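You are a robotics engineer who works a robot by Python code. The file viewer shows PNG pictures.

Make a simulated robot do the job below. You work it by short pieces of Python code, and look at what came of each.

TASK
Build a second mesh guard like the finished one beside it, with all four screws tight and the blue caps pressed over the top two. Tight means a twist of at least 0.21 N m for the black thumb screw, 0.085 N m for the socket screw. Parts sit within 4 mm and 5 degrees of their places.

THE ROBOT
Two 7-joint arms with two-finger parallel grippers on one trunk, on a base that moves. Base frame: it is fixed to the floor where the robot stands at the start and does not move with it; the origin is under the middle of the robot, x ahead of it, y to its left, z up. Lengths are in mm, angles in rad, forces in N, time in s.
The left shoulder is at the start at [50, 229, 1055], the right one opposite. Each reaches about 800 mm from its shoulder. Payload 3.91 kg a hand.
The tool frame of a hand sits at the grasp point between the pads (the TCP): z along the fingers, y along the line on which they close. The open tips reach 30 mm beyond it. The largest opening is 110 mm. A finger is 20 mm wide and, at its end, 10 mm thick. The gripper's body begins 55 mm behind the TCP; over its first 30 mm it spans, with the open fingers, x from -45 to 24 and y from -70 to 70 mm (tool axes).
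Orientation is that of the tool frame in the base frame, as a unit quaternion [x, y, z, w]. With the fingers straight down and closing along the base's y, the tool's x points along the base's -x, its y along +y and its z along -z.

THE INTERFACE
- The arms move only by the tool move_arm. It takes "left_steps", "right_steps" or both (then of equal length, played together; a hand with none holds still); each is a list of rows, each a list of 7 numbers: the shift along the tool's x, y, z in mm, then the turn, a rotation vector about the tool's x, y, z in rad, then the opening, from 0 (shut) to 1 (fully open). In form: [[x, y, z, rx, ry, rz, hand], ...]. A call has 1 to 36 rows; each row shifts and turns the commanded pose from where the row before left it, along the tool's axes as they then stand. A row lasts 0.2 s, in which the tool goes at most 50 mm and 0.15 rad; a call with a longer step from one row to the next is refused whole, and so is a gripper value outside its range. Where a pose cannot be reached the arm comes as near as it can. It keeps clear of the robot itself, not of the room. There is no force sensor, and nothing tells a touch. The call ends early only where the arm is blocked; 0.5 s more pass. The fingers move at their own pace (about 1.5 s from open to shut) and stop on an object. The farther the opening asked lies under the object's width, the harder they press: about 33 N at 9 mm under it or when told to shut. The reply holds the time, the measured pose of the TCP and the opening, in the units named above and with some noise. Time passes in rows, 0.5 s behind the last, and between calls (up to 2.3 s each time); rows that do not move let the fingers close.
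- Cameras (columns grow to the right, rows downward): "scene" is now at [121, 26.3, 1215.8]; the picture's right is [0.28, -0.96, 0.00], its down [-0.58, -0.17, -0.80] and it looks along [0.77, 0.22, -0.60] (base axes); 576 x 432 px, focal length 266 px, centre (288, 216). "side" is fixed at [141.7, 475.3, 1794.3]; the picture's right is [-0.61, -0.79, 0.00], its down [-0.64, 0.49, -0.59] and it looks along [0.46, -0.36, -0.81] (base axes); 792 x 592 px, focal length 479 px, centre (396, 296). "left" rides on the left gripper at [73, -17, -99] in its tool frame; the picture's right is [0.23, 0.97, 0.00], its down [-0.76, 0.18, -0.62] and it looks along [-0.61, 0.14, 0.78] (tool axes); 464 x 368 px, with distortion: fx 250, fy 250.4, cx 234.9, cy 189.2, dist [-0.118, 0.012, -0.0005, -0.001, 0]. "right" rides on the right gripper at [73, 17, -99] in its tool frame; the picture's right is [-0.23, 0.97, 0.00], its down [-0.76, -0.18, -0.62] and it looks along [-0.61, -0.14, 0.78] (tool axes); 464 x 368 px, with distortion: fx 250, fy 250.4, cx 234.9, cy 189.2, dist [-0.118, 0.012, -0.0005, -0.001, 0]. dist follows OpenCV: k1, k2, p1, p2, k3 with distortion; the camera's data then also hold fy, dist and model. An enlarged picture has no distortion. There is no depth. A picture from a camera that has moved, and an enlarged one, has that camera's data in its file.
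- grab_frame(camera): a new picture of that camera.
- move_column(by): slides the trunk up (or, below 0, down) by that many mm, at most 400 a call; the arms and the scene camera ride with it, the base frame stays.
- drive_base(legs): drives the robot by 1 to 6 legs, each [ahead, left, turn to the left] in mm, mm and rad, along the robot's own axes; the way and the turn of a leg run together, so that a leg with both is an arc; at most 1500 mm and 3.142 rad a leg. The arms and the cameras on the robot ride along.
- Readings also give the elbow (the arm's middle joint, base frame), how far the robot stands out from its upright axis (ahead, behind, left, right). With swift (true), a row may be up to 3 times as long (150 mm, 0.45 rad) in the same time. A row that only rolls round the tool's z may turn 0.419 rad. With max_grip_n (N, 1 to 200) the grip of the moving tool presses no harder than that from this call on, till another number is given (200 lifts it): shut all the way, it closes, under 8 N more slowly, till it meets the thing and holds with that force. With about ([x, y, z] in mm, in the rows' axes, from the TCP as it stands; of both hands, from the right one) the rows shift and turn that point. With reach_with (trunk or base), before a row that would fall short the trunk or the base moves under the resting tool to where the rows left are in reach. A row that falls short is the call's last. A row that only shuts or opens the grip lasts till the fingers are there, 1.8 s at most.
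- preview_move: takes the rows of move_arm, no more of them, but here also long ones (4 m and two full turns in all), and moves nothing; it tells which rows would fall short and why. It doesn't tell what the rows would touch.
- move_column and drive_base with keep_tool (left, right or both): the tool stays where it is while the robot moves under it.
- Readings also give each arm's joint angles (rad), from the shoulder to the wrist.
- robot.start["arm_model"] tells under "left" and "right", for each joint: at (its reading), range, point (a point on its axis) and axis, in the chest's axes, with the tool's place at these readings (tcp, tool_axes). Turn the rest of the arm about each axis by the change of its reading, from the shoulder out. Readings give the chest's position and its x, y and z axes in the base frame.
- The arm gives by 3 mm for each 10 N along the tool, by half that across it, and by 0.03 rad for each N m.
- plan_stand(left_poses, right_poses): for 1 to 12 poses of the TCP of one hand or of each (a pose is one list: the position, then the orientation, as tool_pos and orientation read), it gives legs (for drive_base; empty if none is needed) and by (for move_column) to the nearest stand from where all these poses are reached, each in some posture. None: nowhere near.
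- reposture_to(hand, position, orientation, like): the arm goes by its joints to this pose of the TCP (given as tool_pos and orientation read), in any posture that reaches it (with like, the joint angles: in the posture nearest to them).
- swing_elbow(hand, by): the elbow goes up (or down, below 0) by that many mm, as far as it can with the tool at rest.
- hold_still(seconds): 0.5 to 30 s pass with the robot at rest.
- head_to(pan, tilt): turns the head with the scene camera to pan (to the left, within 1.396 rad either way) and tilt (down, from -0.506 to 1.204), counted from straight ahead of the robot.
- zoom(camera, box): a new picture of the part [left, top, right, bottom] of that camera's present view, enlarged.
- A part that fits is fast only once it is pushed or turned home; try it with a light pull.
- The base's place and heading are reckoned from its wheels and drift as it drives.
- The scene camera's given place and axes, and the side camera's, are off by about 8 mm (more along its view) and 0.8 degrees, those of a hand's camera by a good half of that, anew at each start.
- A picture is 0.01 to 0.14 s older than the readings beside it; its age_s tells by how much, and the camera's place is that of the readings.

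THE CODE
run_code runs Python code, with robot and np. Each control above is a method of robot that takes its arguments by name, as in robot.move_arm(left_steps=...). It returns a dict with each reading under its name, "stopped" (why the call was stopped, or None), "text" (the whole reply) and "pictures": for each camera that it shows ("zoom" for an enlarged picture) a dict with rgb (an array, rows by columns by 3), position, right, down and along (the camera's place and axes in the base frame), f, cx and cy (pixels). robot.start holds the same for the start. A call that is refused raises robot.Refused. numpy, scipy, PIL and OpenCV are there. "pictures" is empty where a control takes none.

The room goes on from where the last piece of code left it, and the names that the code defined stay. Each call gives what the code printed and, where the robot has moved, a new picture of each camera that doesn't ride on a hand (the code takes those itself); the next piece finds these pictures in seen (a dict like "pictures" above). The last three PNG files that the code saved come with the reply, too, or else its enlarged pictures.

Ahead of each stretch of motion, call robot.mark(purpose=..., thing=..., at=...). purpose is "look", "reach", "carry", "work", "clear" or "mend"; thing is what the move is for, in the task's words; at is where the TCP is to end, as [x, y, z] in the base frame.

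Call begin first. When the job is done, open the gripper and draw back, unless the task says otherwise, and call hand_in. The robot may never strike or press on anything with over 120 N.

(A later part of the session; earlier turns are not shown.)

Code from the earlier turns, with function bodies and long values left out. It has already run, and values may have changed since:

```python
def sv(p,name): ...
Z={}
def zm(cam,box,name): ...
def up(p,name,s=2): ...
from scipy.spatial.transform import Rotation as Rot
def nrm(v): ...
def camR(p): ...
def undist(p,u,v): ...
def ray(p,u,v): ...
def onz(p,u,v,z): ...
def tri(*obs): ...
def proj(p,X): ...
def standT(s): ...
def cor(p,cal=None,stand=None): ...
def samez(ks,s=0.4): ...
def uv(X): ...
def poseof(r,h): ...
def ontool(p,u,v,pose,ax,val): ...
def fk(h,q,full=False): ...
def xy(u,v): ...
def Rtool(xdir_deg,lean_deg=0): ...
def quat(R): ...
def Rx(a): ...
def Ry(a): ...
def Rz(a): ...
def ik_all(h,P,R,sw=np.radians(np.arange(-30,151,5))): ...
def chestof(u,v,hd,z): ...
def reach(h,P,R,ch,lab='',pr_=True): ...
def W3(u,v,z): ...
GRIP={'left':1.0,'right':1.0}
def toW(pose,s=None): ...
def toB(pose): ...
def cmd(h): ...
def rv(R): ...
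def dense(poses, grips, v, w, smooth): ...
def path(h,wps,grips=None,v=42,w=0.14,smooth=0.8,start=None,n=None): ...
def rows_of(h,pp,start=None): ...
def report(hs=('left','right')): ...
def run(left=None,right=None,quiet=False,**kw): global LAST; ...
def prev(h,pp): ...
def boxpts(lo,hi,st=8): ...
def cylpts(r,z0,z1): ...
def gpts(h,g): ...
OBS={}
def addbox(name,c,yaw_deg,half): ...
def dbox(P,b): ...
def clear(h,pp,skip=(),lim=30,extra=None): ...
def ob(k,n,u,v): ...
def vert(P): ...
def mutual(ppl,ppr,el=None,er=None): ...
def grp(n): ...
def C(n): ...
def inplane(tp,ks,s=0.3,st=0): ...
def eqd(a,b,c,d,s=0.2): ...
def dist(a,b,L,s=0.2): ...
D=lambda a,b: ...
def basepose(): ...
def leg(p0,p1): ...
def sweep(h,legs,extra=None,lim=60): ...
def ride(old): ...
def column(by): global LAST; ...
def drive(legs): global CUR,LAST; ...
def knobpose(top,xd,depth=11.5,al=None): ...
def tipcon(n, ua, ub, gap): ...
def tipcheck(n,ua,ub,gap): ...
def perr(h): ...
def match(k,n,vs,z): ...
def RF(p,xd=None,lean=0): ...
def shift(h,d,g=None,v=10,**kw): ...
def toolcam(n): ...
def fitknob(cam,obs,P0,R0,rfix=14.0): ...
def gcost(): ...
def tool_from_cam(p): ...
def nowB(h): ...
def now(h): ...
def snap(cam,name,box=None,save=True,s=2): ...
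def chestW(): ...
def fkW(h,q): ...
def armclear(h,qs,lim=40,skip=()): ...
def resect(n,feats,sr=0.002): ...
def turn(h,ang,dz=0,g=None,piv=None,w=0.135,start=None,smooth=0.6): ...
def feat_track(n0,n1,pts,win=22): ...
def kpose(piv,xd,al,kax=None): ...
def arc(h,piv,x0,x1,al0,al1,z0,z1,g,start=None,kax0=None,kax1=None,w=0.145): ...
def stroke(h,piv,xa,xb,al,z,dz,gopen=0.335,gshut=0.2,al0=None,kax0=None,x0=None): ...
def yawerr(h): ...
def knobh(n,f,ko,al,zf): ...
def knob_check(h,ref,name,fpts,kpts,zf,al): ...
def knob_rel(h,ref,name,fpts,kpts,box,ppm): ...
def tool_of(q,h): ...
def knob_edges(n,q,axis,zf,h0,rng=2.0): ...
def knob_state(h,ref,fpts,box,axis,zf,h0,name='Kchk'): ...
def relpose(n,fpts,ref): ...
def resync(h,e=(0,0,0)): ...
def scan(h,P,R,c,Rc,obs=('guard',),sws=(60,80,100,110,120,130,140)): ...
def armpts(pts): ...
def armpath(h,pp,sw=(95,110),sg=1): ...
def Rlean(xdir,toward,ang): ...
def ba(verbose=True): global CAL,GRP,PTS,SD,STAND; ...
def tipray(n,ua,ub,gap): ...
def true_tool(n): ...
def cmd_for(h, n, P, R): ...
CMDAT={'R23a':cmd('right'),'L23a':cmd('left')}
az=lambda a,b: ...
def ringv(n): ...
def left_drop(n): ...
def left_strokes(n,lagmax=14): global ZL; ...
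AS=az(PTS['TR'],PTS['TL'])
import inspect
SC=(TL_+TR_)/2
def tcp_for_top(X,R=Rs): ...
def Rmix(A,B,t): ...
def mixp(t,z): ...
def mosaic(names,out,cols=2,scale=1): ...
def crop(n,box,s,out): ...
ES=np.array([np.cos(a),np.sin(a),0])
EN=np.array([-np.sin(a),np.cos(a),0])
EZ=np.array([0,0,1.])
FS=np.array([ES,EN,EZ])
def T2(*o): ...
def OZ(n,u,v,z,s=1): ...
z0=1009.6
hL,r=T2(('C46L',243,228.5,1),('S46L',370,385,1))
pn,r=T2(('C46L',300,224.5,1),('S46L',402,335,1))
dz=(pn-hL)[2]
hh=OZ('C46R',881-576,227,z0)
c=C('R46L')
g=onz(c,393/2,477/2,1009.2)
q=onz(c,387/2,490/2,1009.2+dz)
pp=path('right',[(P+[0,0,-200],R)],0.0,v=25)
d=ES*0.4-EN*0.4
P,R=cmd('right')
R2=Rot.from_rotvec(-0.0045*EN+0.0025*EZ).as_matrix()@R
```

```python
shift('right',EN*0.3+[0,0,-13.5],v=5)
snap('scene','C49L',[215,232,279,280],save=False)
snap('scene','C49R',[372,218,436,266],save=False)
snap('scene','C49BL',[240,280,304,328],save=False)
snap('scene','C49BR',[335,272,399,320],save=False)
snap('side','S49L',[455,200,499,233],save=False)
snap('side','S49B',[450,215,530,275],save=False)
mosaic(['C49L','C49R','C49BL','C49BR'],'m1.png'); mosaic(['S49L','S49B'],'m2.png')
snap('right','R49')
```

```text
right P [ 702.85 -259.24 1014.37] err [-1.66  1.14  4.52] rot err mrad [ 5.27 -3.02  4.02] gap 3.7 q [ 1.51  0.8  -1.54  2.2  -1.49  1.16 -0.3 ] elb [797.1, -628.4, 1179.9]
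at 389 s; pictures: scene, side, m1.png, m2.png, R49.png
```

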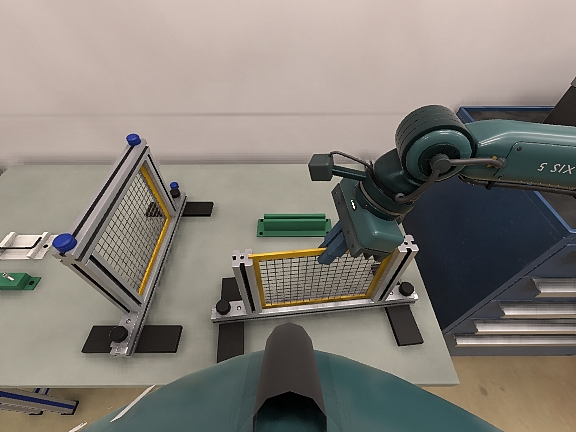

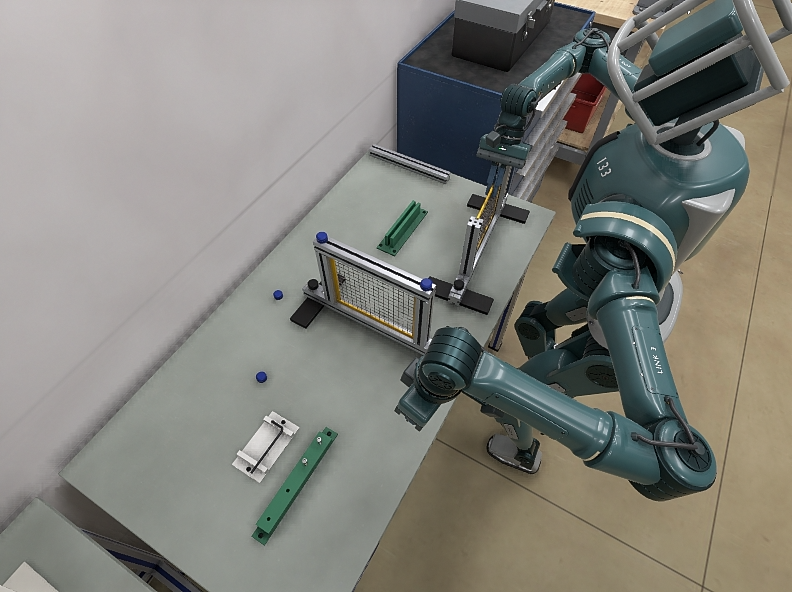

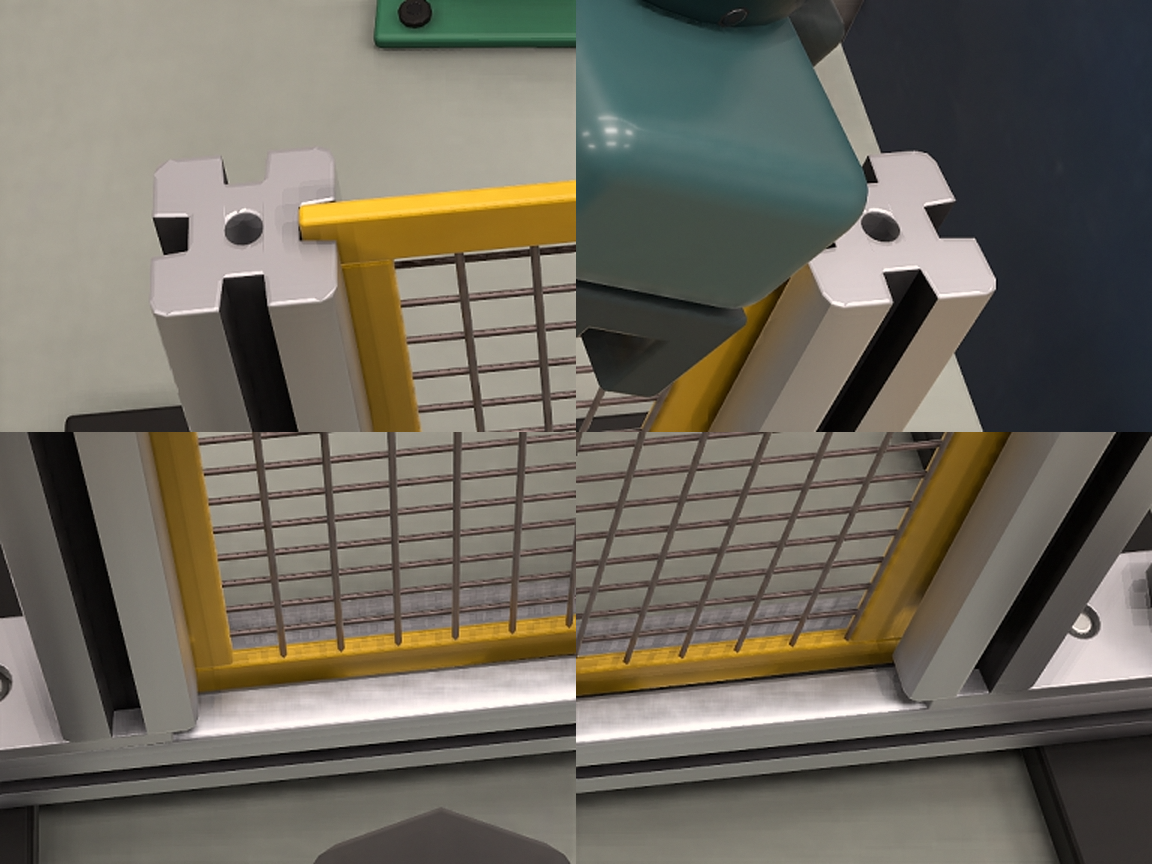

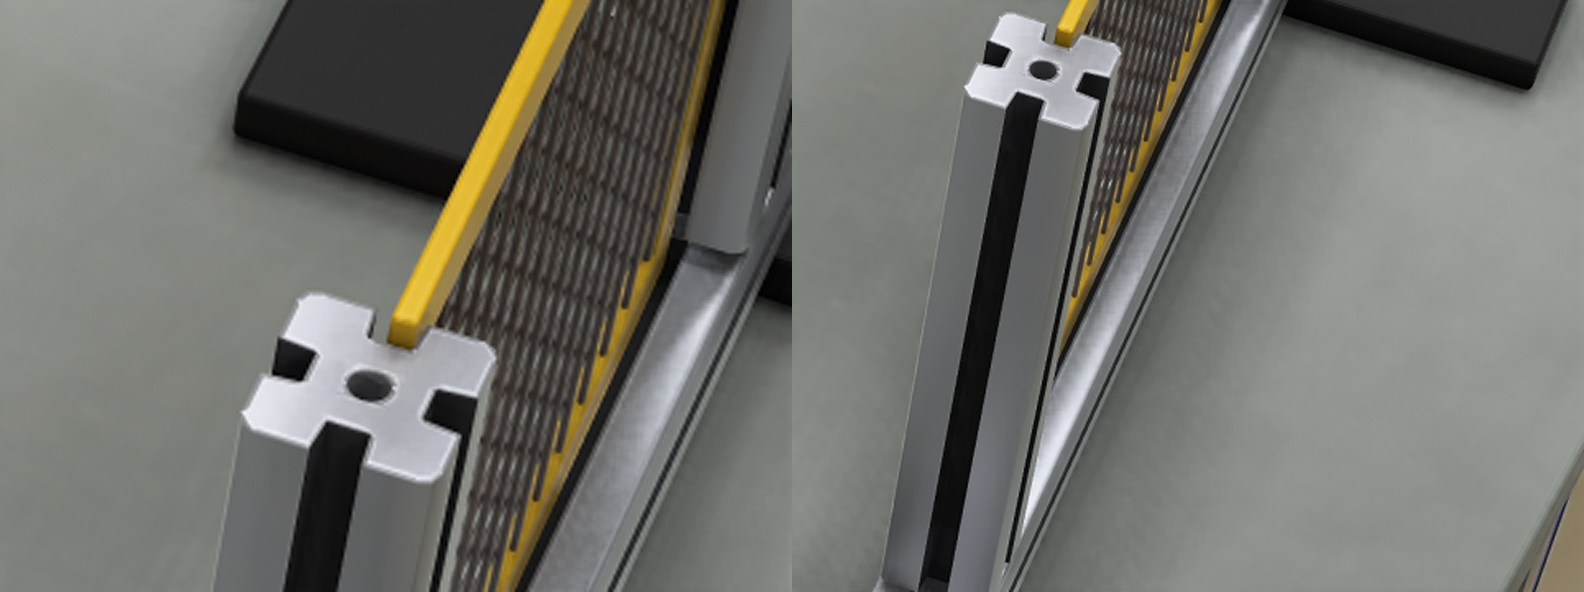

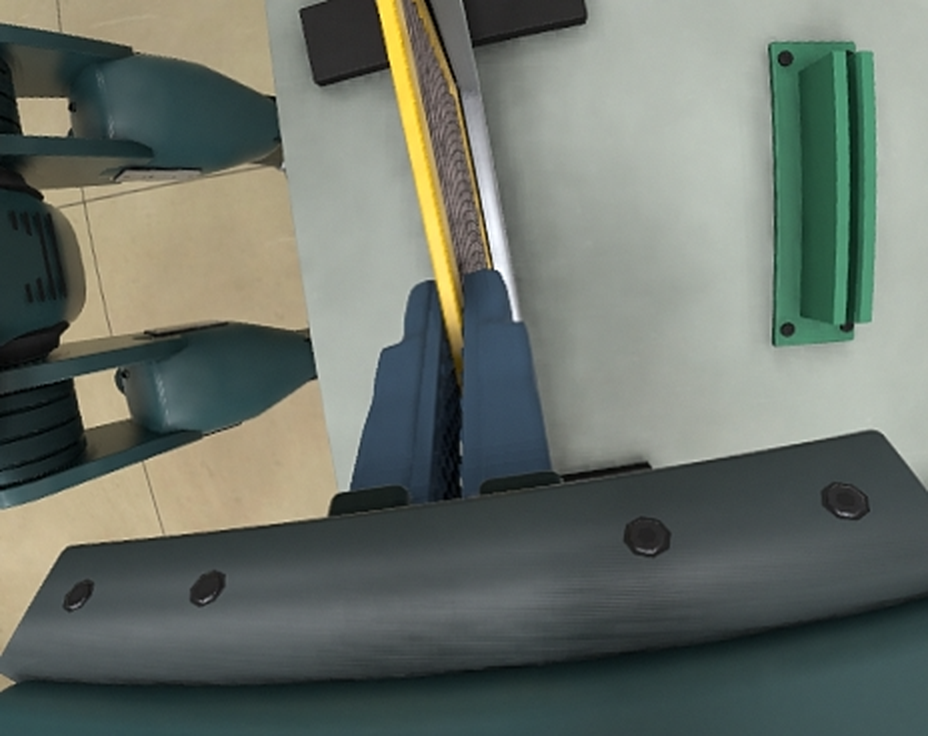

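```python
snap('side','S49r',[360,130,460,205])
snap('side','S49rf',[362,138,406,171],save=False)
snap('side','S49rn',[416,158,460,191],save=False)
mosaic(['S49rf','S49rn'],'m1.png')
up(Z['C44z'],'c44.png',2)
```

```text
at 389 s; pictures: S49r.png, m1.png, c44.png
```

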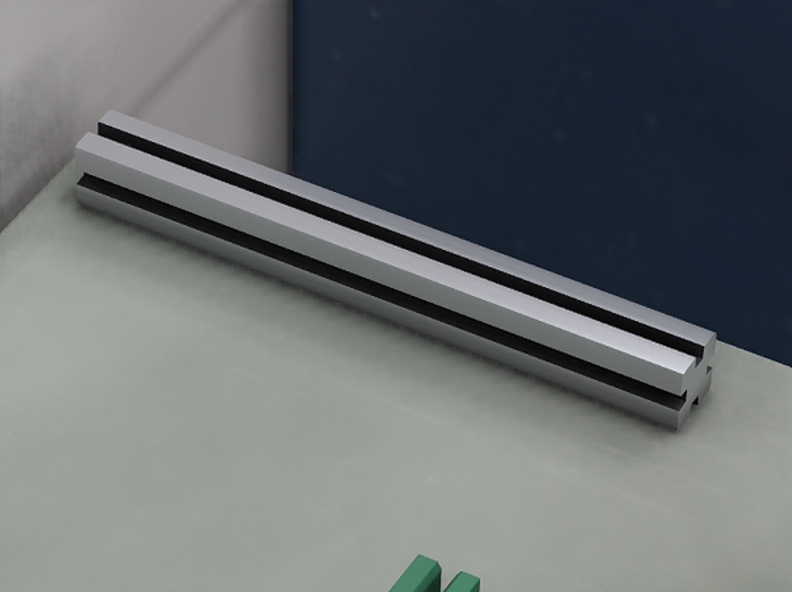

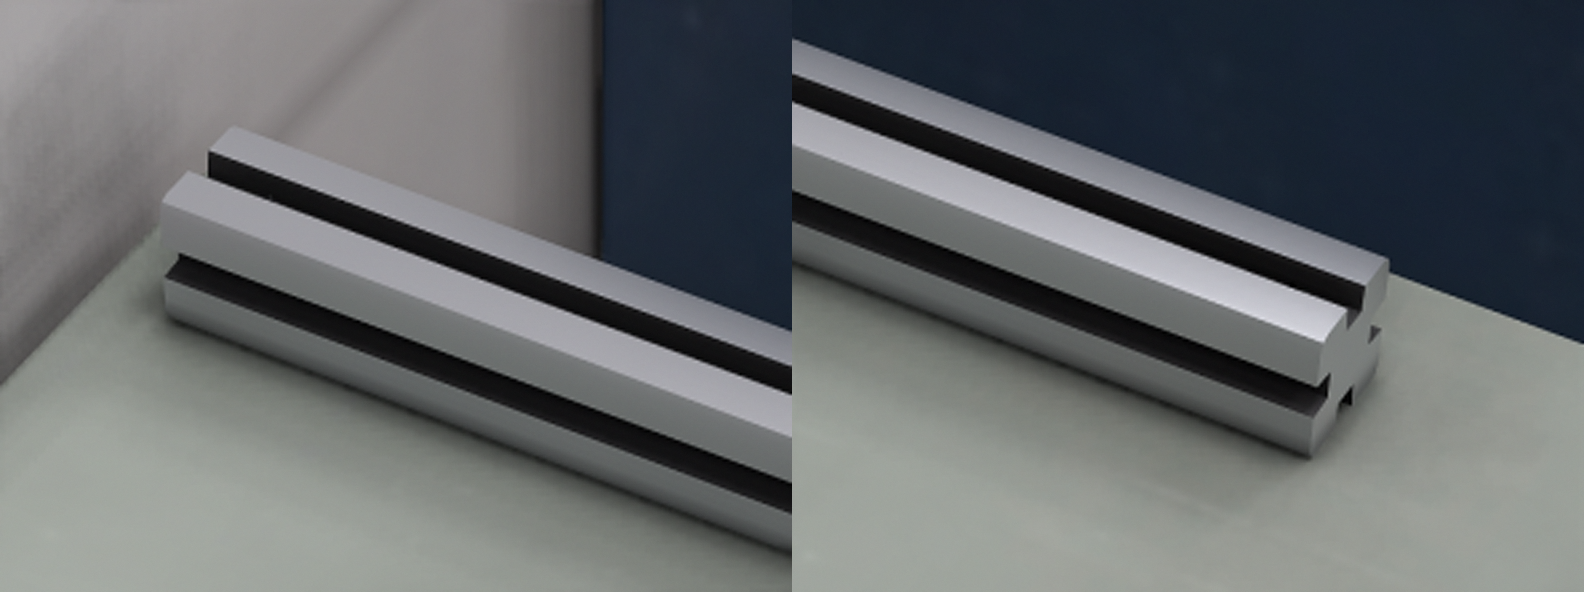

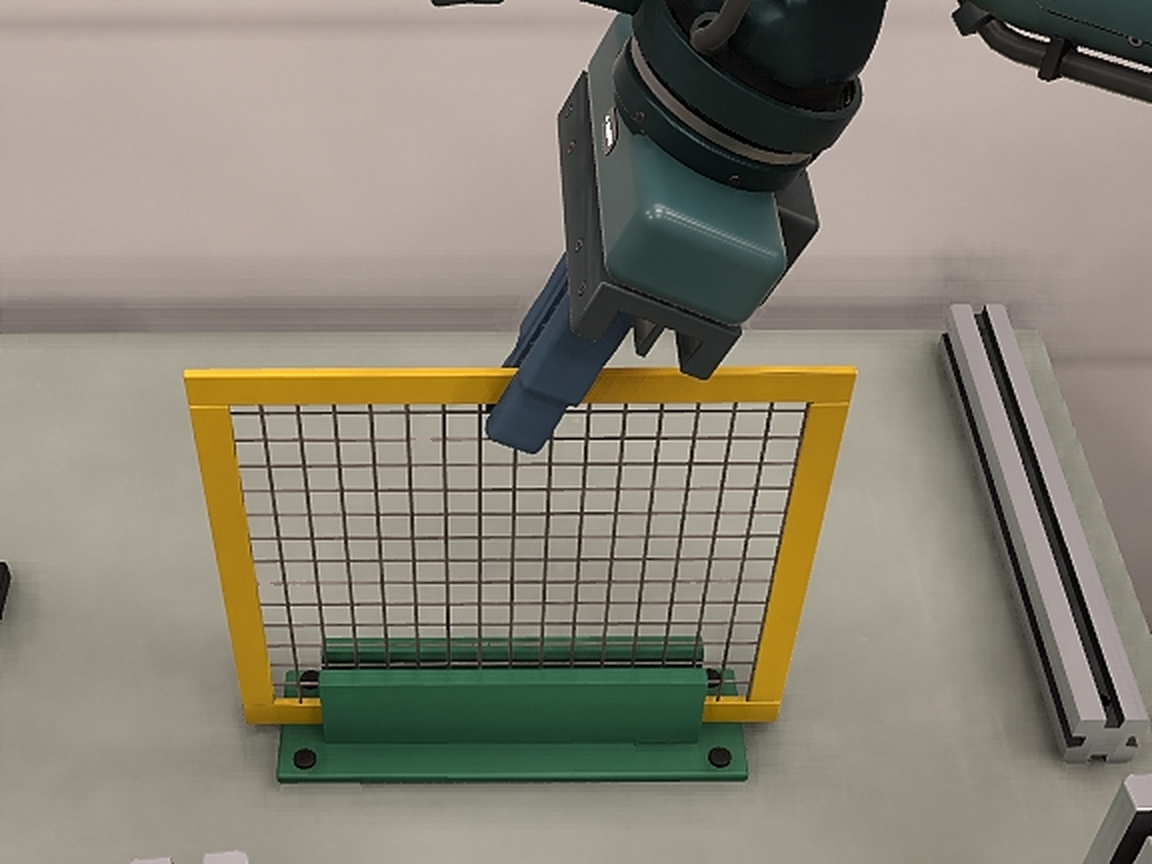

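```python
zt=810.5
A_n=OZ('S49rn',1344-792,305,zt);B_n=OZ('S49rn',1364-792,286,zt);A_f=OZ('S49rf',188,171,zt);B_f=OZ('S49rf',209,151,zt)
print(A_n,B_n,A_f,B_f, D(A_n,A_f) if False else np.linalg.norm(A_f-A_n))
cn=OZ('C44z',1113,718,zt,2); cf=OZ('C44z',978,305,zt,2); print('scene',cn,cf,np.linalg.norm(cf-cn))
Xf,r=T2(('C44z',978,305,2),('S49rf',198.5,161,1)); print('far',Xf,r)
Xn,r=T2(('C44z',1113,718,2),('S49rn',562,295.5,1)); print('near',Xn,r)
RC=((A_n+B_n+A_f+B_f)/4+(cn+cf)/2)/2; dvec=(A_f+B_f-A_n-B_n)/2+(cf-cn); RA=np.degrees(np.arctan2(dvec[1],dvec[0])); print(RC,uv(RC),RA)
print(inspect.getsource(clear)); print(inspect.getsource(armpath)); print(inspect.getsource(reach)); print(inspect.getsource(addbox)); print({k:(np.shape(v)) for k,v in OBS.items()})
```

```text
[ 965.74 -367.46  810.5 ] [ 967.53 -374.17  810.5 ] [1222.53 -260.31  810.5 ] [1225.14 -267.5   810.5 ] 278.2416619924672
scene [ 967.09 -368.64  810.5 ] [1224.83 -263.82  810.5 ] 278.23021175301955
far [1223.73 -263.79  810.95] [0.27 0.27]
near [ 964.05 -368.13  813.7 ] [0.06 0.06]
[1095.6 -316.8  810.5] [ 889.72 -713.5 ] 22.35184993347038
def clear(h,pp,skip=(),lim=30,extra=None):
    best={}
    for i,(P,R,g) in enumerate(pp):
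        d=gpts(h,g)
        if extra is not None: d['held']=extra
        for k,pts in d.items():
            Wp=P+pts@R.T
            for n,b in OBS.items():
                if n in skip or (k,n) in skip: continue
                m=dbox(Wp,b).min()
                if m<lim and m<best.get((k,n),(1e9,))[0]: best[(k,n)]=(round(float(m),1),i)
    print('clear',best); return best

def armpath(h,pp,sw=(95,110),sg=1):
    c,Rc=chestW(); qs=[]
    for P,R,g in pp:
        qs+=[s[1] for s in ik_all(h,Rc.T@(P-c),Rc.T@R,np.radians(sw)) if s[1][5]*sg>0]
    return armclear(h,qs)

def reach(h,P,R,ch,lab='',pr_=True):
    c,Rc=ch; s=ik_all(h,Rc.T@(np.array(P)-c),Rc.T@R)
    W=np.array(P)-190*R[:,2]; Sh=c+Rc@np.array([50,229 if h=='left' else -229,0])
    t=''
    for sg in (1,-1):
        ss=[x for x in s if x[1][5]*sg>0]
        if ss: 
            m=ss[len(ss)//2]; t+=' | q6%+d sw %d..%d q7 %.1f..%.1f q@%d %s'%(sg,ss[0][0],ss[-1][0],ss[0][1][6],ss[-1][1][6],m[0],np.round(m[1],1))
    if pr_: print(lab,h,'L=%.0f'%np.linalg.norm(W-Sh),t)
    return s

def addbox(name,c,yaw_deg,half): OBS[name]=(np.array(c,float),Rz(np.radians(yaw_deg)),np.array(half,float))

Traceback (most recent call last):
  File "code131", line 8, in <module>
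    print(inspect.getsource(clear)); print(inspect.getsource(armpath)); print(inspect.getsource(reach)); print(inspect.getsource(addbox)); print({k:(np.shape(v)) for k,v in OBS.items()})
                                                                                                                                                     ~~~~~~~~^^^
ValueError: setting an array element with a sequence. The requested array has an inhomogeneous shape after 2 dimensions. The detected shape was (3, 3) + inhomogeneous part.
at 389 s; pictures: none, as the robot has not moved
```

```python
ER=np.array([np.cos(np.radians(RA)),np.sin(np.radians(RA)),0])
ch=chestW(); print(ch[0])
for l in (20,25,30,35,40):
    zt_=780.5+4+30*np.cos(np.radians(l))+10*np.sin(np.radians(l))
    back=(zt_-799)*np.tan(np.radians(l))
    P=RC-ER*back; P[2]=zt_
    reach('right',P,Rtool(RA,-l),ch,'grasp %d z %.1f'%(l,zt_))
    Pp=SC+ES*back; Pp[2]=zt_-780.5+1009.2
    reach('right',Pp,Rtool(AS+180,-l),ch,'  place')
for k,v in OBS.items(): print(k,np.round(v[0]),v[2])
```

```text
[ 360.31 -329.82 1196.4 ]
grasp 20 z 816.1 right L=600  | q6+1 sw -29..145 q7 -0.2..0.1 q@80 [ 1.2  0.3 -1.4  0.5 -1.9  0.9  0.2] | q6-1 sw -29..145 q7 2.9..-3.0 q@90 [ 1.2  0.3 -1.5  0.5  1.4 -0.9 -2.9]
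  place right L=317  | q6+1 sw 45..145 q7 -0.3..-0.8 q@105 [ 1.9  0.7 -1.9  2.2 -1.3  1.  -0.3] | q6-1 sw 45..145 q7 2.9..2.3 q@105 [ 1.9  0.7 -1.9  2.2  1.9 -1.   2.8]
grasp 25 z 815.9 right L=586  | q6+1 sw -29..145 q7 -0.3..0.3 q@80 [ 1.1  0.4 -1.4  0.7 -2.   0.9  0.4] | q6-1 sw -29..145 q7 2.9..-2.8 q@80 [ 1.1  0.4 -1.4  0.7  1.1 -0.9 -2.8]
  place right L=313  | q6+1 sw 40..140 q7 -0.3..-0.9 q@100 [ 1.8  0.8 -1.8  2.2 -1.3  1.  -0.3] | q6-1 sw 40..140 q7 2.8..2.3 q@100 [ 1.8  0.8 -1.8  2.2  1.8 -1.   2.8]
grasp 30 z 815.5 right L=574  | q6+1 sw -29..140 q7 -0.3..0.6 q@80 [ 1.1  0.5 -1.3  0.8 -2.1  0.8  0.5] | q6-1 sw -29..140 q7 2.8..-2.6 q@75 [ 1.1  0.5 -1.2  0.8  0.9 -0.8 -2.7]
  place right L=311  | q6+1 sw 35..140 q7 -0.4..-1.1 q@100 [ 1.8  0.8 -1.8  2.2 -1.3  0.9 -0.4] | q6-1 sw 35..140 q7 2.8..2.1 q@100 [ 1.8  0.8 -1.8  2.2  1.9 -0.9  2.7]
grasp 35 z 814.8 right L=564  | q6+1 sw 25..140 q7 0.1..0.9 q@85 [ 1.1  0.5 -1.4  0.9 -2.2  0.7  0.6] | q6-1 sw -29..140 q7 2.8..-2.2 q@70 [ 1.   0.5 -1.1  0.9  0.8 -0.8 -2.6]
  place right L=309  | q6+1 sw 29..135 q7 -0.4..-1.1 q@95 [ 1.7  0.9 -1.7  2.2 -1.3  0.9 -0.5] | q6-1 sw 29..135 q7 2.7..2.0 q@95 [ 1.7  0.9 -1.7  2.2  1.9 -0.9  2.7]
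grasp 40 z 813.9 right L=555  | q6+1 sw 25..140 q7 0.2..1.4 q@85 [ 1.1  0.6 -1.4  1.  -2.4  0.6  0.8] | q6-1 sw -29..140 q7 2.7..-1.7 q@70 [ 0.9  0.5 -1.1  1.   0.7 -0.7 -2.5]
  place right L=308  | q6+1 sw 25..135 q7 -0.5..-1.4 q@95 [ 1.7  1.  -1.7  2.2 -1.2  0.9 -0.6] | q6-1 sw 25..130 q7 2.7..2.0 q@90 [ 1.5  1.  -1.6  2.2  1.9 -0.9  2.6]
table [728. 151. 764.] [325. 620.  20.]
guard [667. 126. 924.] [140.  15. 130.]
guardbase [665. 125. 822.] [205.  15.  34.]
panel [ 882. -134.  884.] [  4. 115. 102.]
phold [ 882. -134.  804.] [ 25. 100.  20.]
toprail [1097. -323.  800.] [142.  15.  15.]
baserail [ 697. -254.  809.] [205.  15.  22.]
footL [612. -99. 790.] [92.  25.   6.5]
footR [ 781. -408.  790.] [92.  25.   6.5]
sholder [465. 468. 796.] [ 16. 105.  12.]
postR [ 758. -363.  916.] [15. 15. 93.]
cabinet [1239. -817.  487.] [240. 300. 487.]
postL [ 641. -143.  916.] [15. 15. 93.]
at 389 s; pictures: none, as the robot has not moved
```

```python
addbox('panel',[SC[0],SC[1],916],AS,[115,3,98]); addbox('toprail',[RC[0],RC[1],795.5],RA,[139.5,15,15])
lr=25; ztr=815.5; back=(ztr-799)*np.tan(np.radians(lr))
GR=RC-ER*back; GR[2]=ztr; Rr=Rtool(RA,-lr)
P,R=cmd('right')
rel=[(P+[0,0,3],R,0.2)]
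preR=GR+[0,0,45]
st=(P+[0,0,3],R)
mid=P+(preR-P)*0.45; mid[2]=1055
late=P+(preR-P)*0.9; late[2]=930
G0=GRIP['right']; GRIP['right']=0.2
pp=path('right',[(P+[0,0,55],R),(mid,Rmix(R,Rr,0.5)),(late,Rr),(preR,Rr)],[0.35,0.5,0.52,0.52],v=42,start=st)
GRIP['right']=G0
print(len(pp)); clear('right',pp,lim=40); armpath('right',pp+[(GR,Rr,0.5)],sw=(70,85,100,115)); prev('right',rel+pp+path('right',[(GR,Rr)],0.5,start=(preR,Rr)))
```

```text
19
clear {('box', 'panel'): (32.1, 0), ('fing', 'panel'): (7.5, 0), ('fing', 'toprail'): (23.0, 18)}
arm clear {}
every row is in reach
at 389 s; pictures: scene, side
```

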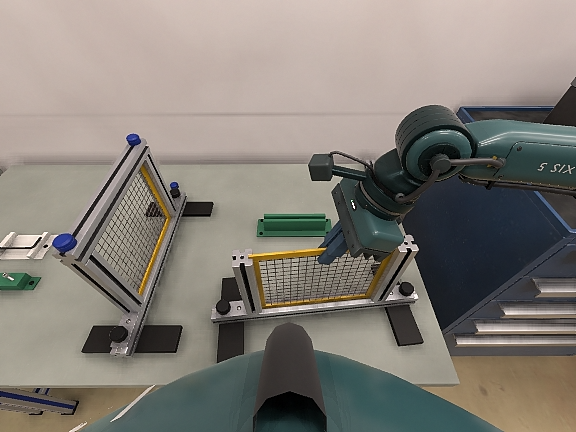

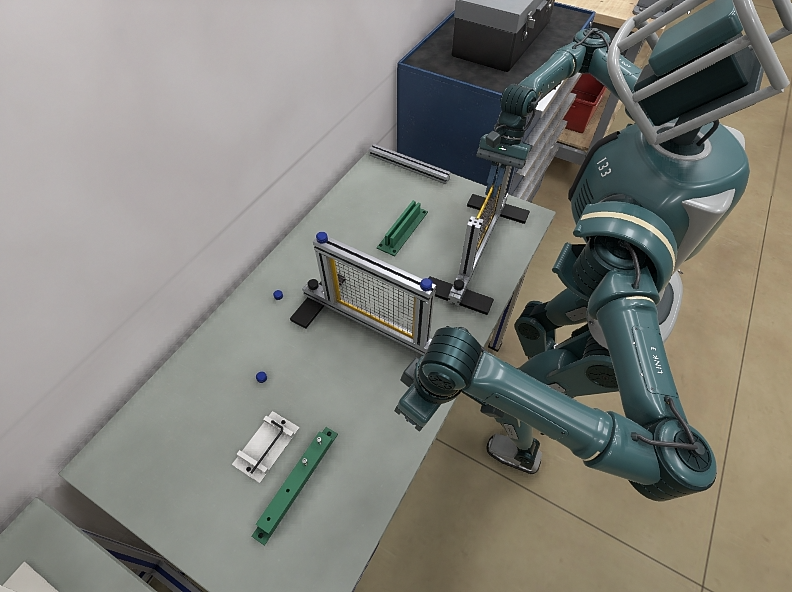

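```python
robot.mark(purpose='clear',thing='mesh panel',at=[float(x) for x in P+[0,0,55]])
run(right=[(P+[0,0,3],R,0.0),(P+[0,0,3],R,0.2)])
robot.mark(purpose='reach',thing='top rail',at=[float(x) for x in GR])
run(right=pp)
p=snap('right','R50'); CMDAT['R50']=cmd('right')
snap('scene','C50L',[215,232,279,280],save=False)
snap('scene','C50R',[372,218,436,266],save=False)
snap('side','S50L',[455,200,499,233],save=False)
snap('side','S50R',[484,140,528,173],save=False)
mosaic(['C50L','C50R'],'m1.png'); mosaic(['S50L','S50R'],'m2.png')
```

```text
right P [ 704.16 -260.49 1015.18] err [-0.35 -0.11  2.33] rot err mrad [ 4.94 -1.91  2.6 ] gap 21.6 q [ 1.51  0.8  -1.54  2.2  -1.49  1.16 -0.3 ] elb [795.3, -627.3, 1184.0]
right P [1088.06 -316.97  861.94] err [-0.42  2.75  1.44] rot err mrad [-0.7   0.67  0.66] gap 57.1 q [ 1.3   0.49 -1.61  0.86 -1.86  0.89  0.49] elb [802.6, -532.2, 1122.1]
at 394 s; pictures: scene, side, R50.png, m1.png, m2.png
```

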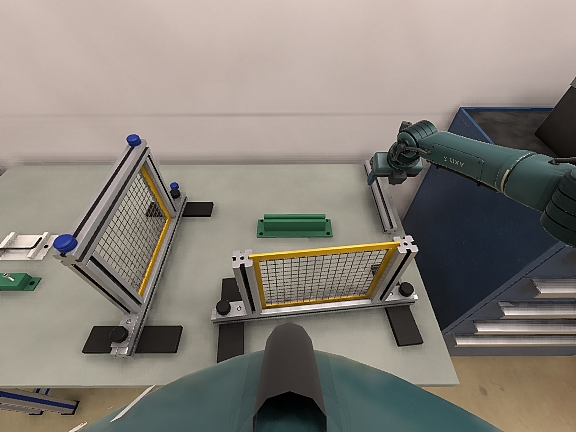

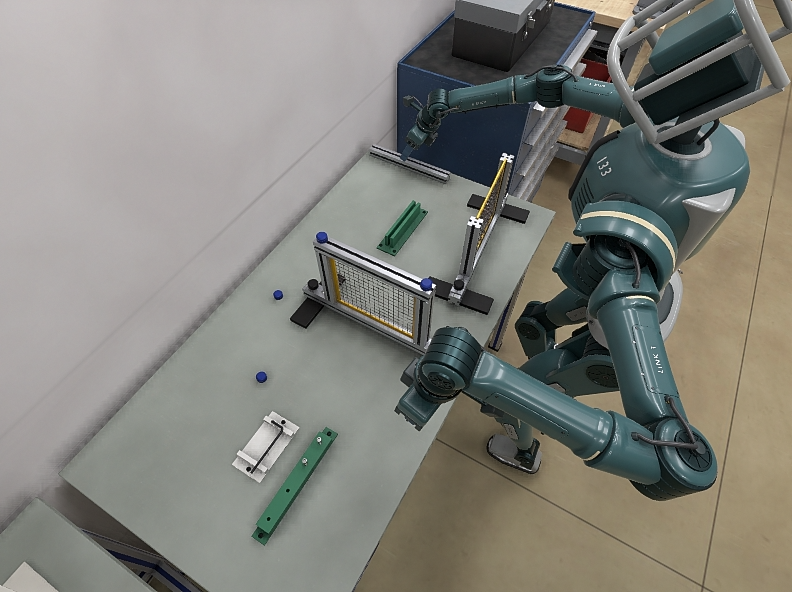

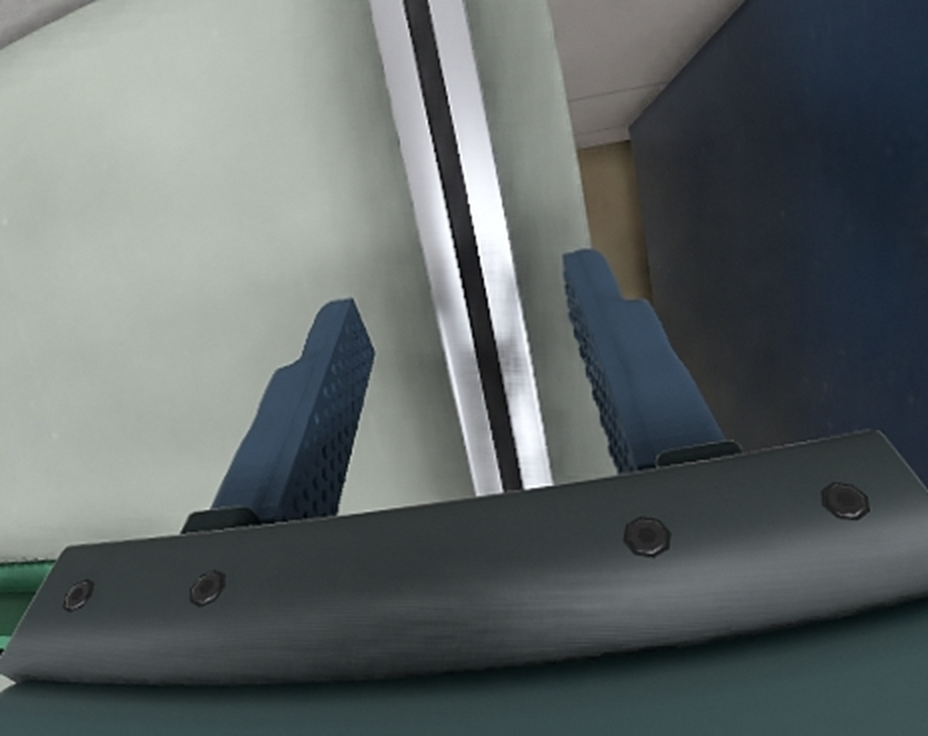

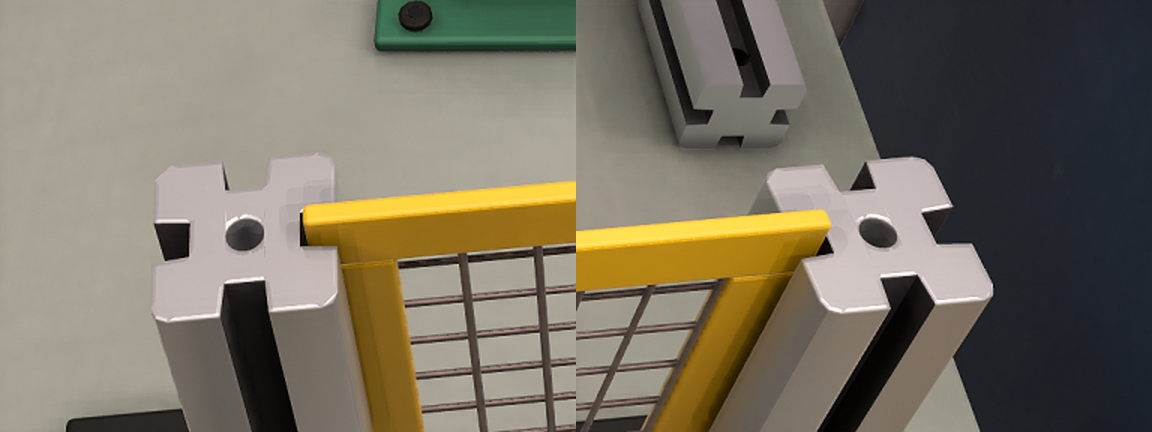

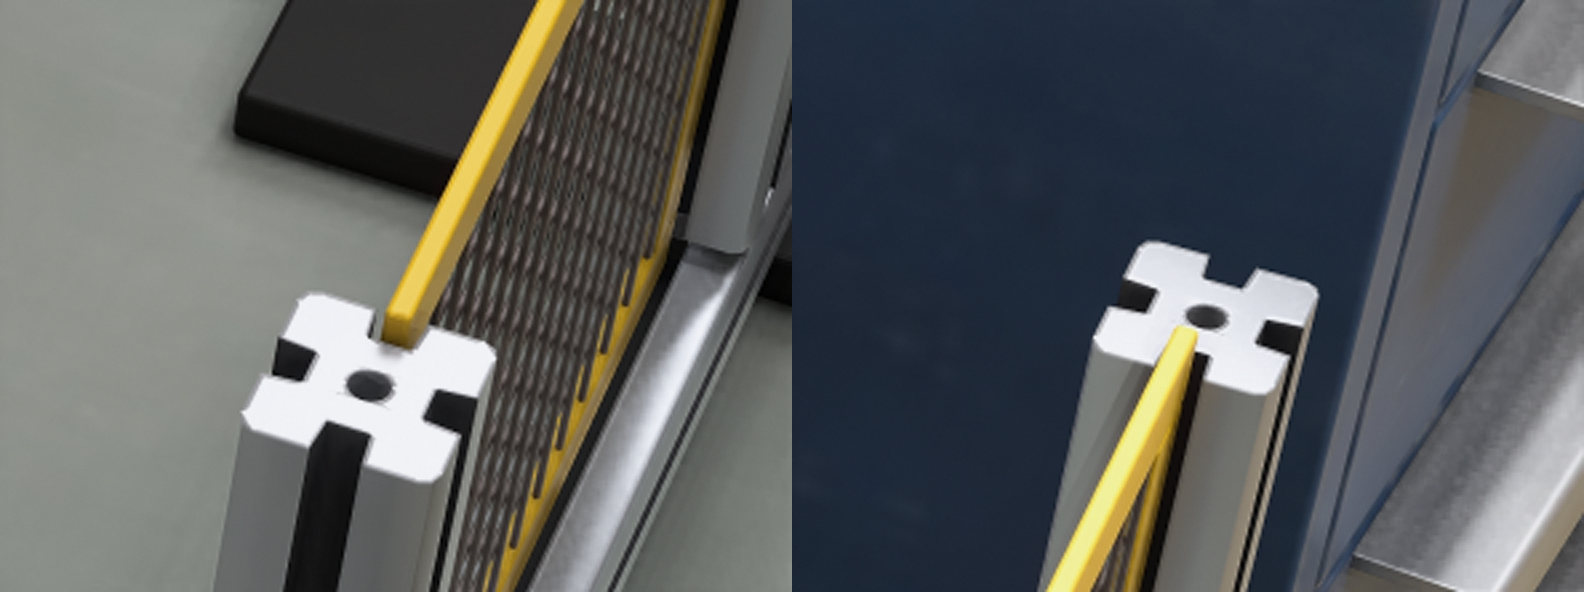

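```python
p=snap('right','R50z',[150,0,330,250])
c=C('R50z'); Pt,Rt=true_tool('R50z')
img=Z['R50z']['rgb'].astype(float); print(img.shape)
g=img.mean(2)
def dark_run(row,lo,hi,thr=75):
    r=g[row,lo:hi]; idx=np.where(r<thr)[0]
    if len(idx)==0: return None
    runs=np.split(idx,np.where(np.diff(idx)>1)[0]+1); k=max(runs,key=len); return lo+k[0]-0.5,lo+k[-1]+0.5
pts=[]
for row in range(10,img.shape[0]-25,30):
    u0=proj(c,[RC+ER*t for t in np.linspace(-120,120,60)]); k=np.argmin(abs(u0[:,1]-row)); uu=int(u0[k,0])
    d=dark_run(row,uu-22,uu+22)
    if d is None: continue
    a=onz(c,d[0],row,810.5); b=onz(c,d[1],row,810.5); pts.append((a+b)/2)
    print(row,d,np.round(Rt.T@(a-Pt),2),np.round(Rt.T@(b-Pt),2))
pts=np.array(pts); EL=np.array([-ER[1],ER[0],0]); k=np.polyfit((pts-RC)@ER,(pts-RC)@EL,1); print('slope,offset',k)
```

```text
(374, 464, 3)
10 (np.float64(174.5), np.float64(192.5)) [75.19 -1.22 91.71] [73.49  6.22 90.93]
40 (np.float64(180.5), np.float64(198.5)) [64.91 -1.32 86.93] [63.22  6.26 86.15]
70 (np.float64(186.5), np.float64(203.5)) [54.26 -1.41 81.98] [52.68  5.87 81.24]
100 (np.float64(192.5), np.float64(209.5)) [43.23 -1.51 76.84] [41.66  5.9  76.12]
130 (np.float64(198.5), np.float64(215.5)) [31.79 -1.61 71.52] [30.25  5.94 70.81]
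160 (np.float64(205.5), np.float64(221.5)) [19.84 -1.26 65.97] [18.41  5.97 65.3 ]
190 (np.float64(210.5), np.float64(227.5)) [ 7.63 -1.82 60.28] [ 6.13  6.01 59.59]
220 (np.float64(217.5), np.float64(232.5)) [-5.25 -1.47 54.29] [-6.55  5.58 53.69]
250 (np.float64(222.5), np.float64(238.5)) [-18.45  -2.06  48.15] [-19.81   5.61  47.52]
280 (np.float64(228.5), np.float64(244.5)) [-32.27  -2.18  41.72] [-33.6    5.64  41.1 ]
310 (np.float64(234.5), np.float64(250.5)) [-46.66  -2.31  35.02] [-47.95   5.67  34.43]
340 (np.float64(241.5), np.float64(255.5)) [-61.73  -1.93  28.01] [-62.83   5.2   27.51]
slope,offset [-0.01  0.78]
at 394 s; pictures: R50z.png
```

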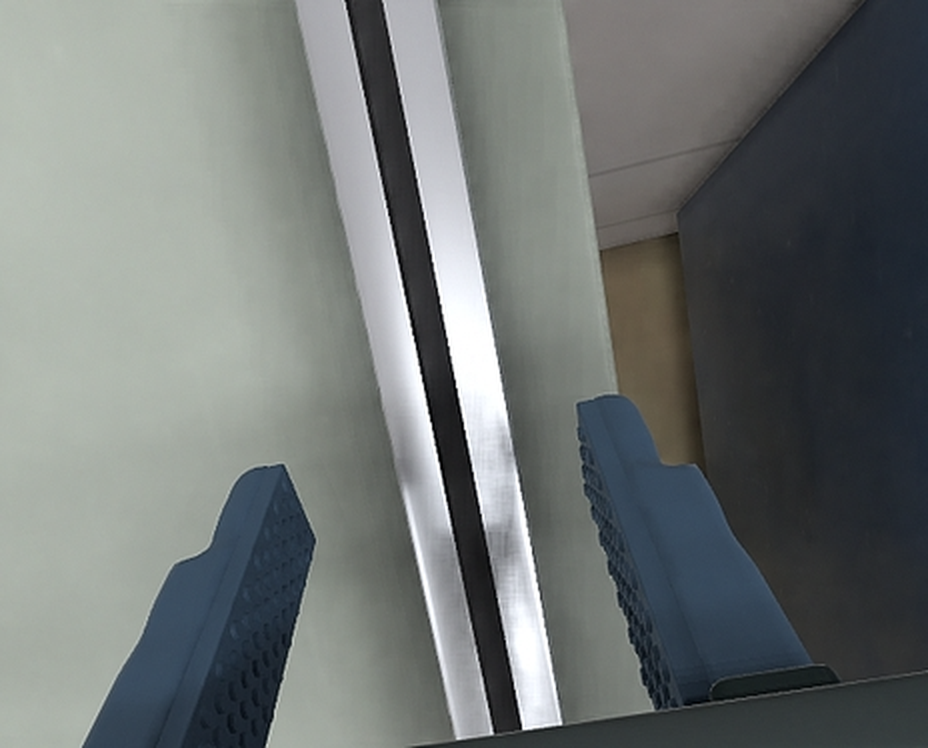

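```python
P,R=cmd('right')
R2=Rz(np.radians(-0.3))@R
P2=P+R[:,1]*1.7; P2[2]=814.8
run(right=path('right',[(P2,R2)],0.42,v=16))
run(right=[(P2,R2,0.0)])
p=snap('right','R51'); CMDAT['R51']=cmd('right')
snap('side','S51r',[360,130,460,205])
snap('scene','C51r',[345,150,441,240])
```

```text
right P [1087.23 -319.47  816.84] err [-1.9   1.83  2.04] rot err mrad [-1.61  0.74  5.69] gap 46.9 q [ 1.22  0.41 -1.6   0.7  -1.84  0.81  0.41] elb [795.2, -513.8, 1094.9]
right P [1087.36 -319.76  816.93] err [-1.77  1.53  2.13] rot err mrad [-1.6   0.49  5.57] gap 30.0 q [ 1.22  0.41 -1.6   0.7  -1.84  0.81  0.41] elb [795.2, -513.8, 1094.9]
at 397 s; pictures: scene, side, R51.png, S51r.png, C51r.png
```

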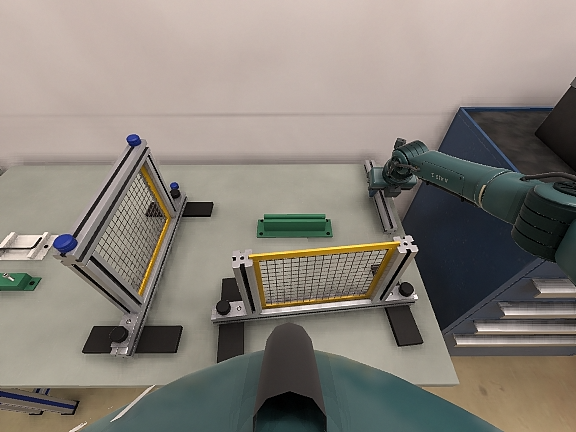

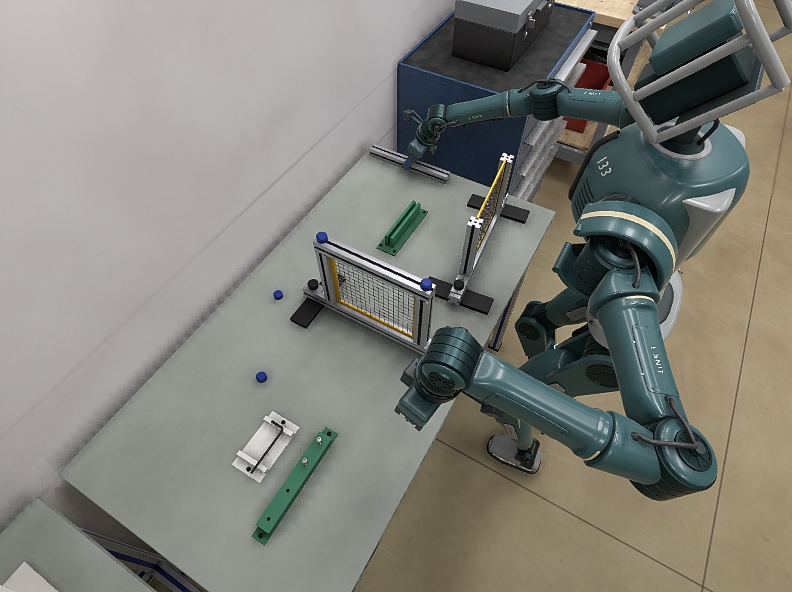

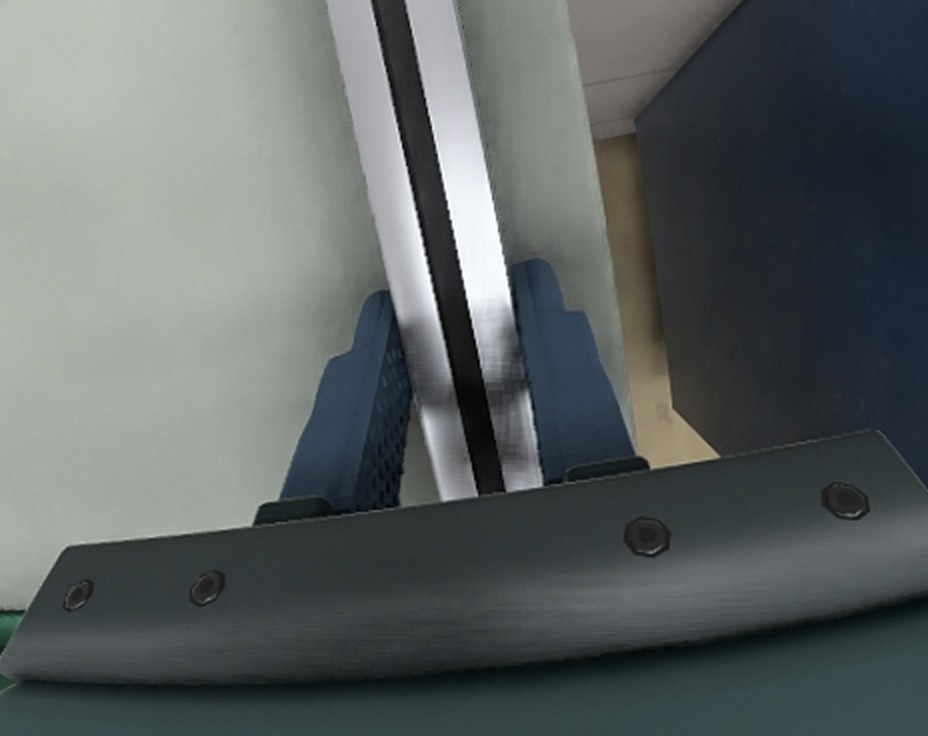

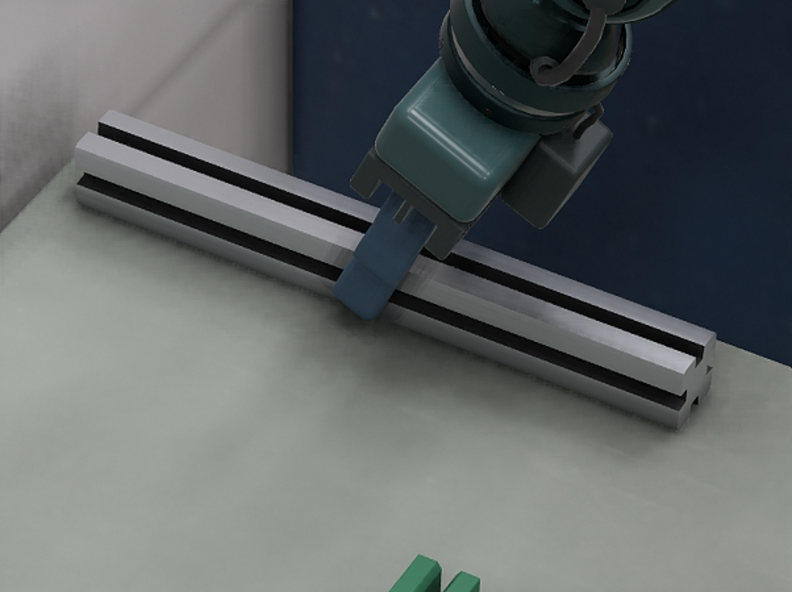

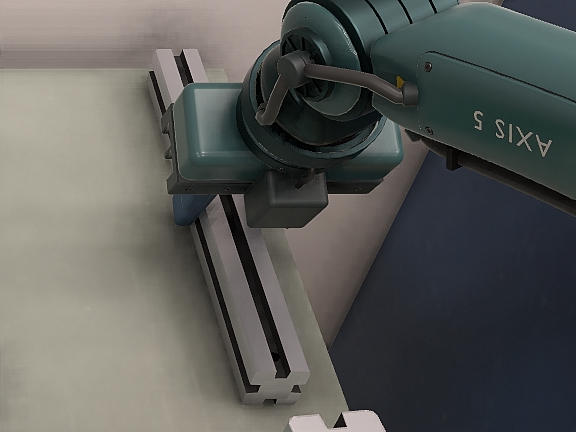

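```python
Pt,Rt=true_tool('R51'); Pc,Rc=cmd('right')
rb=RC+EL*0.78; rb[2]=780.5
rail_t=Rt.T@(rb-Pt); print(rail_t); rail_t[1]=0.35
held=boxpts([-139.5,-15,0],[139.5,15,30],8)@Rz(np.radians(RA)).T+rb; held=(held-Pt)@Rt
Rs=Rtool(AS+180,-25)
hov=SC+[0,0,11]-Rs@rail_t; print(hov)
e=np.array([-0.8,0.8,1.5]); hovc=hov-e
W1=Pc+[0,0,50]
def mixp(t,z):
    X=W1+(hovc-W1)*t; X[2]=z; return X
wps=[(W1,Rc),(mixp(0.3,1010),Rmix(Rc,Rs,0.45)),(mixp(0.62,hovc[2]+28),Rmix(Rc,Rs,0.9)),(mixp(0.9,hovc[2]+18),Rs),(hovc,Rs)]
pp=path('right',wps,0.0,v=34,w=0.12)
print(len(pp)); clear('right',pp,skip=('toprail',),lim=40,extra=held); armpath('right',pp,sw=(70,85,100,115)); prev('right',pp)
```

```text
[-7.43 -0.43 36.72]
[ 703.31 -260.68 1056.62]
23
clear {('fing', 'table'): (0.5, 0), ('held', 'table'): (-4.7, 0), ('held', 'panel'): (4.6, 22), ('held', 'postR'): (9.3, 22), ('fing', 'panel'): (9.7, 22), ('held', 'postL'): (9.6, 22)}
arm clear {}
every row is in reach
at 397 s; pictures: scene, side
```

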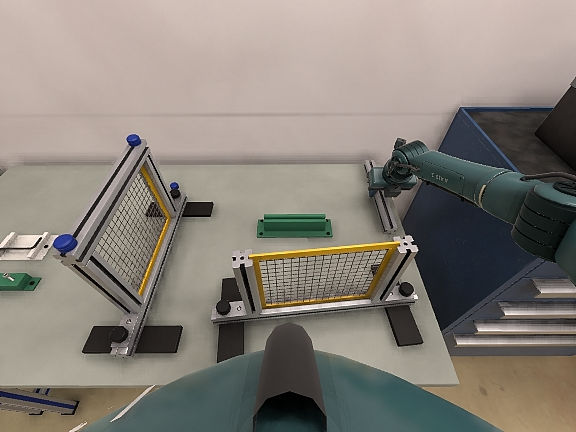

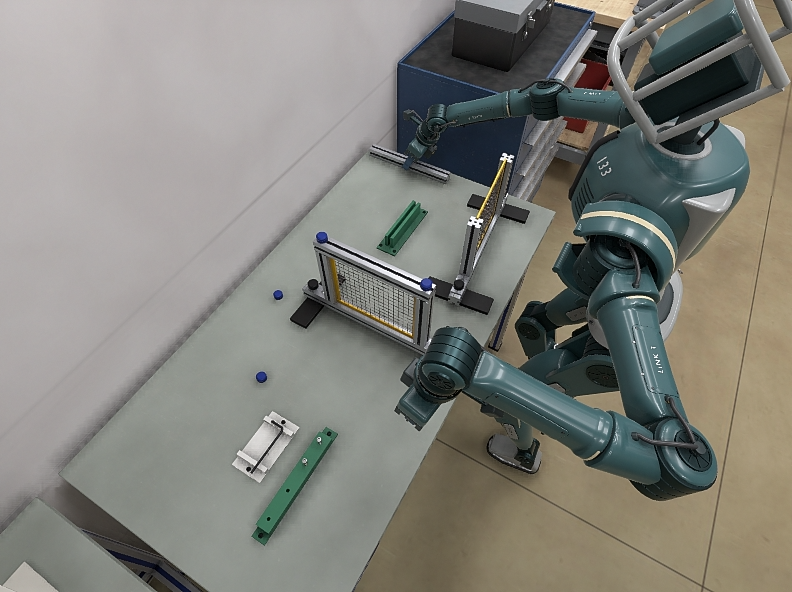

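```python
hovc=hovc+[0,0,2]
wps=[(W1,Rc),(mixp(0.3,1010),Rmix(Rc,Rs,0.45)),(mixp(0.62,hovc[2]+28),Rmix(Rc,Rs,0.9)),(mixp(0.9,hovc[2]+18),Rs),(hovc,Rs)]
pp=path('right',wps,0.0,v=34,w=0.12)
robot.mark(purpose='carry',thing='top rail',at=[float(x) for x in hov-[0,0,11]])
run(right=pp)
p=snap('right','R52'); CMDAT['R52']=cmd('right')
snap('scene','C52L',[205,222,277,276],save=False)
snap('scene','C52R',[372,208,444,262],save=False)
snap('side','S52L',[450,190,503,230],save=False)
snap('side','S52R',[484,133,537,173],save=False)
mosaic(['C52L','C52R'],'m1.png'); mosaic(['S52L','S52R'],'m2.png')
```

```text
right P [ 704.13 -261.45 1057.51] err [0.01 0.02 0.39] rot err mrad [ 0.18 -2.89 -4.84] gap 30.0 q [ 1.59  0.8  -1.47  2.2  -1.37  1.24 -0.28] elb [793.4, -626.5, 1203.4]
at 401 s; pictures: scene, side, R52.png, m1.png, m2.png
```

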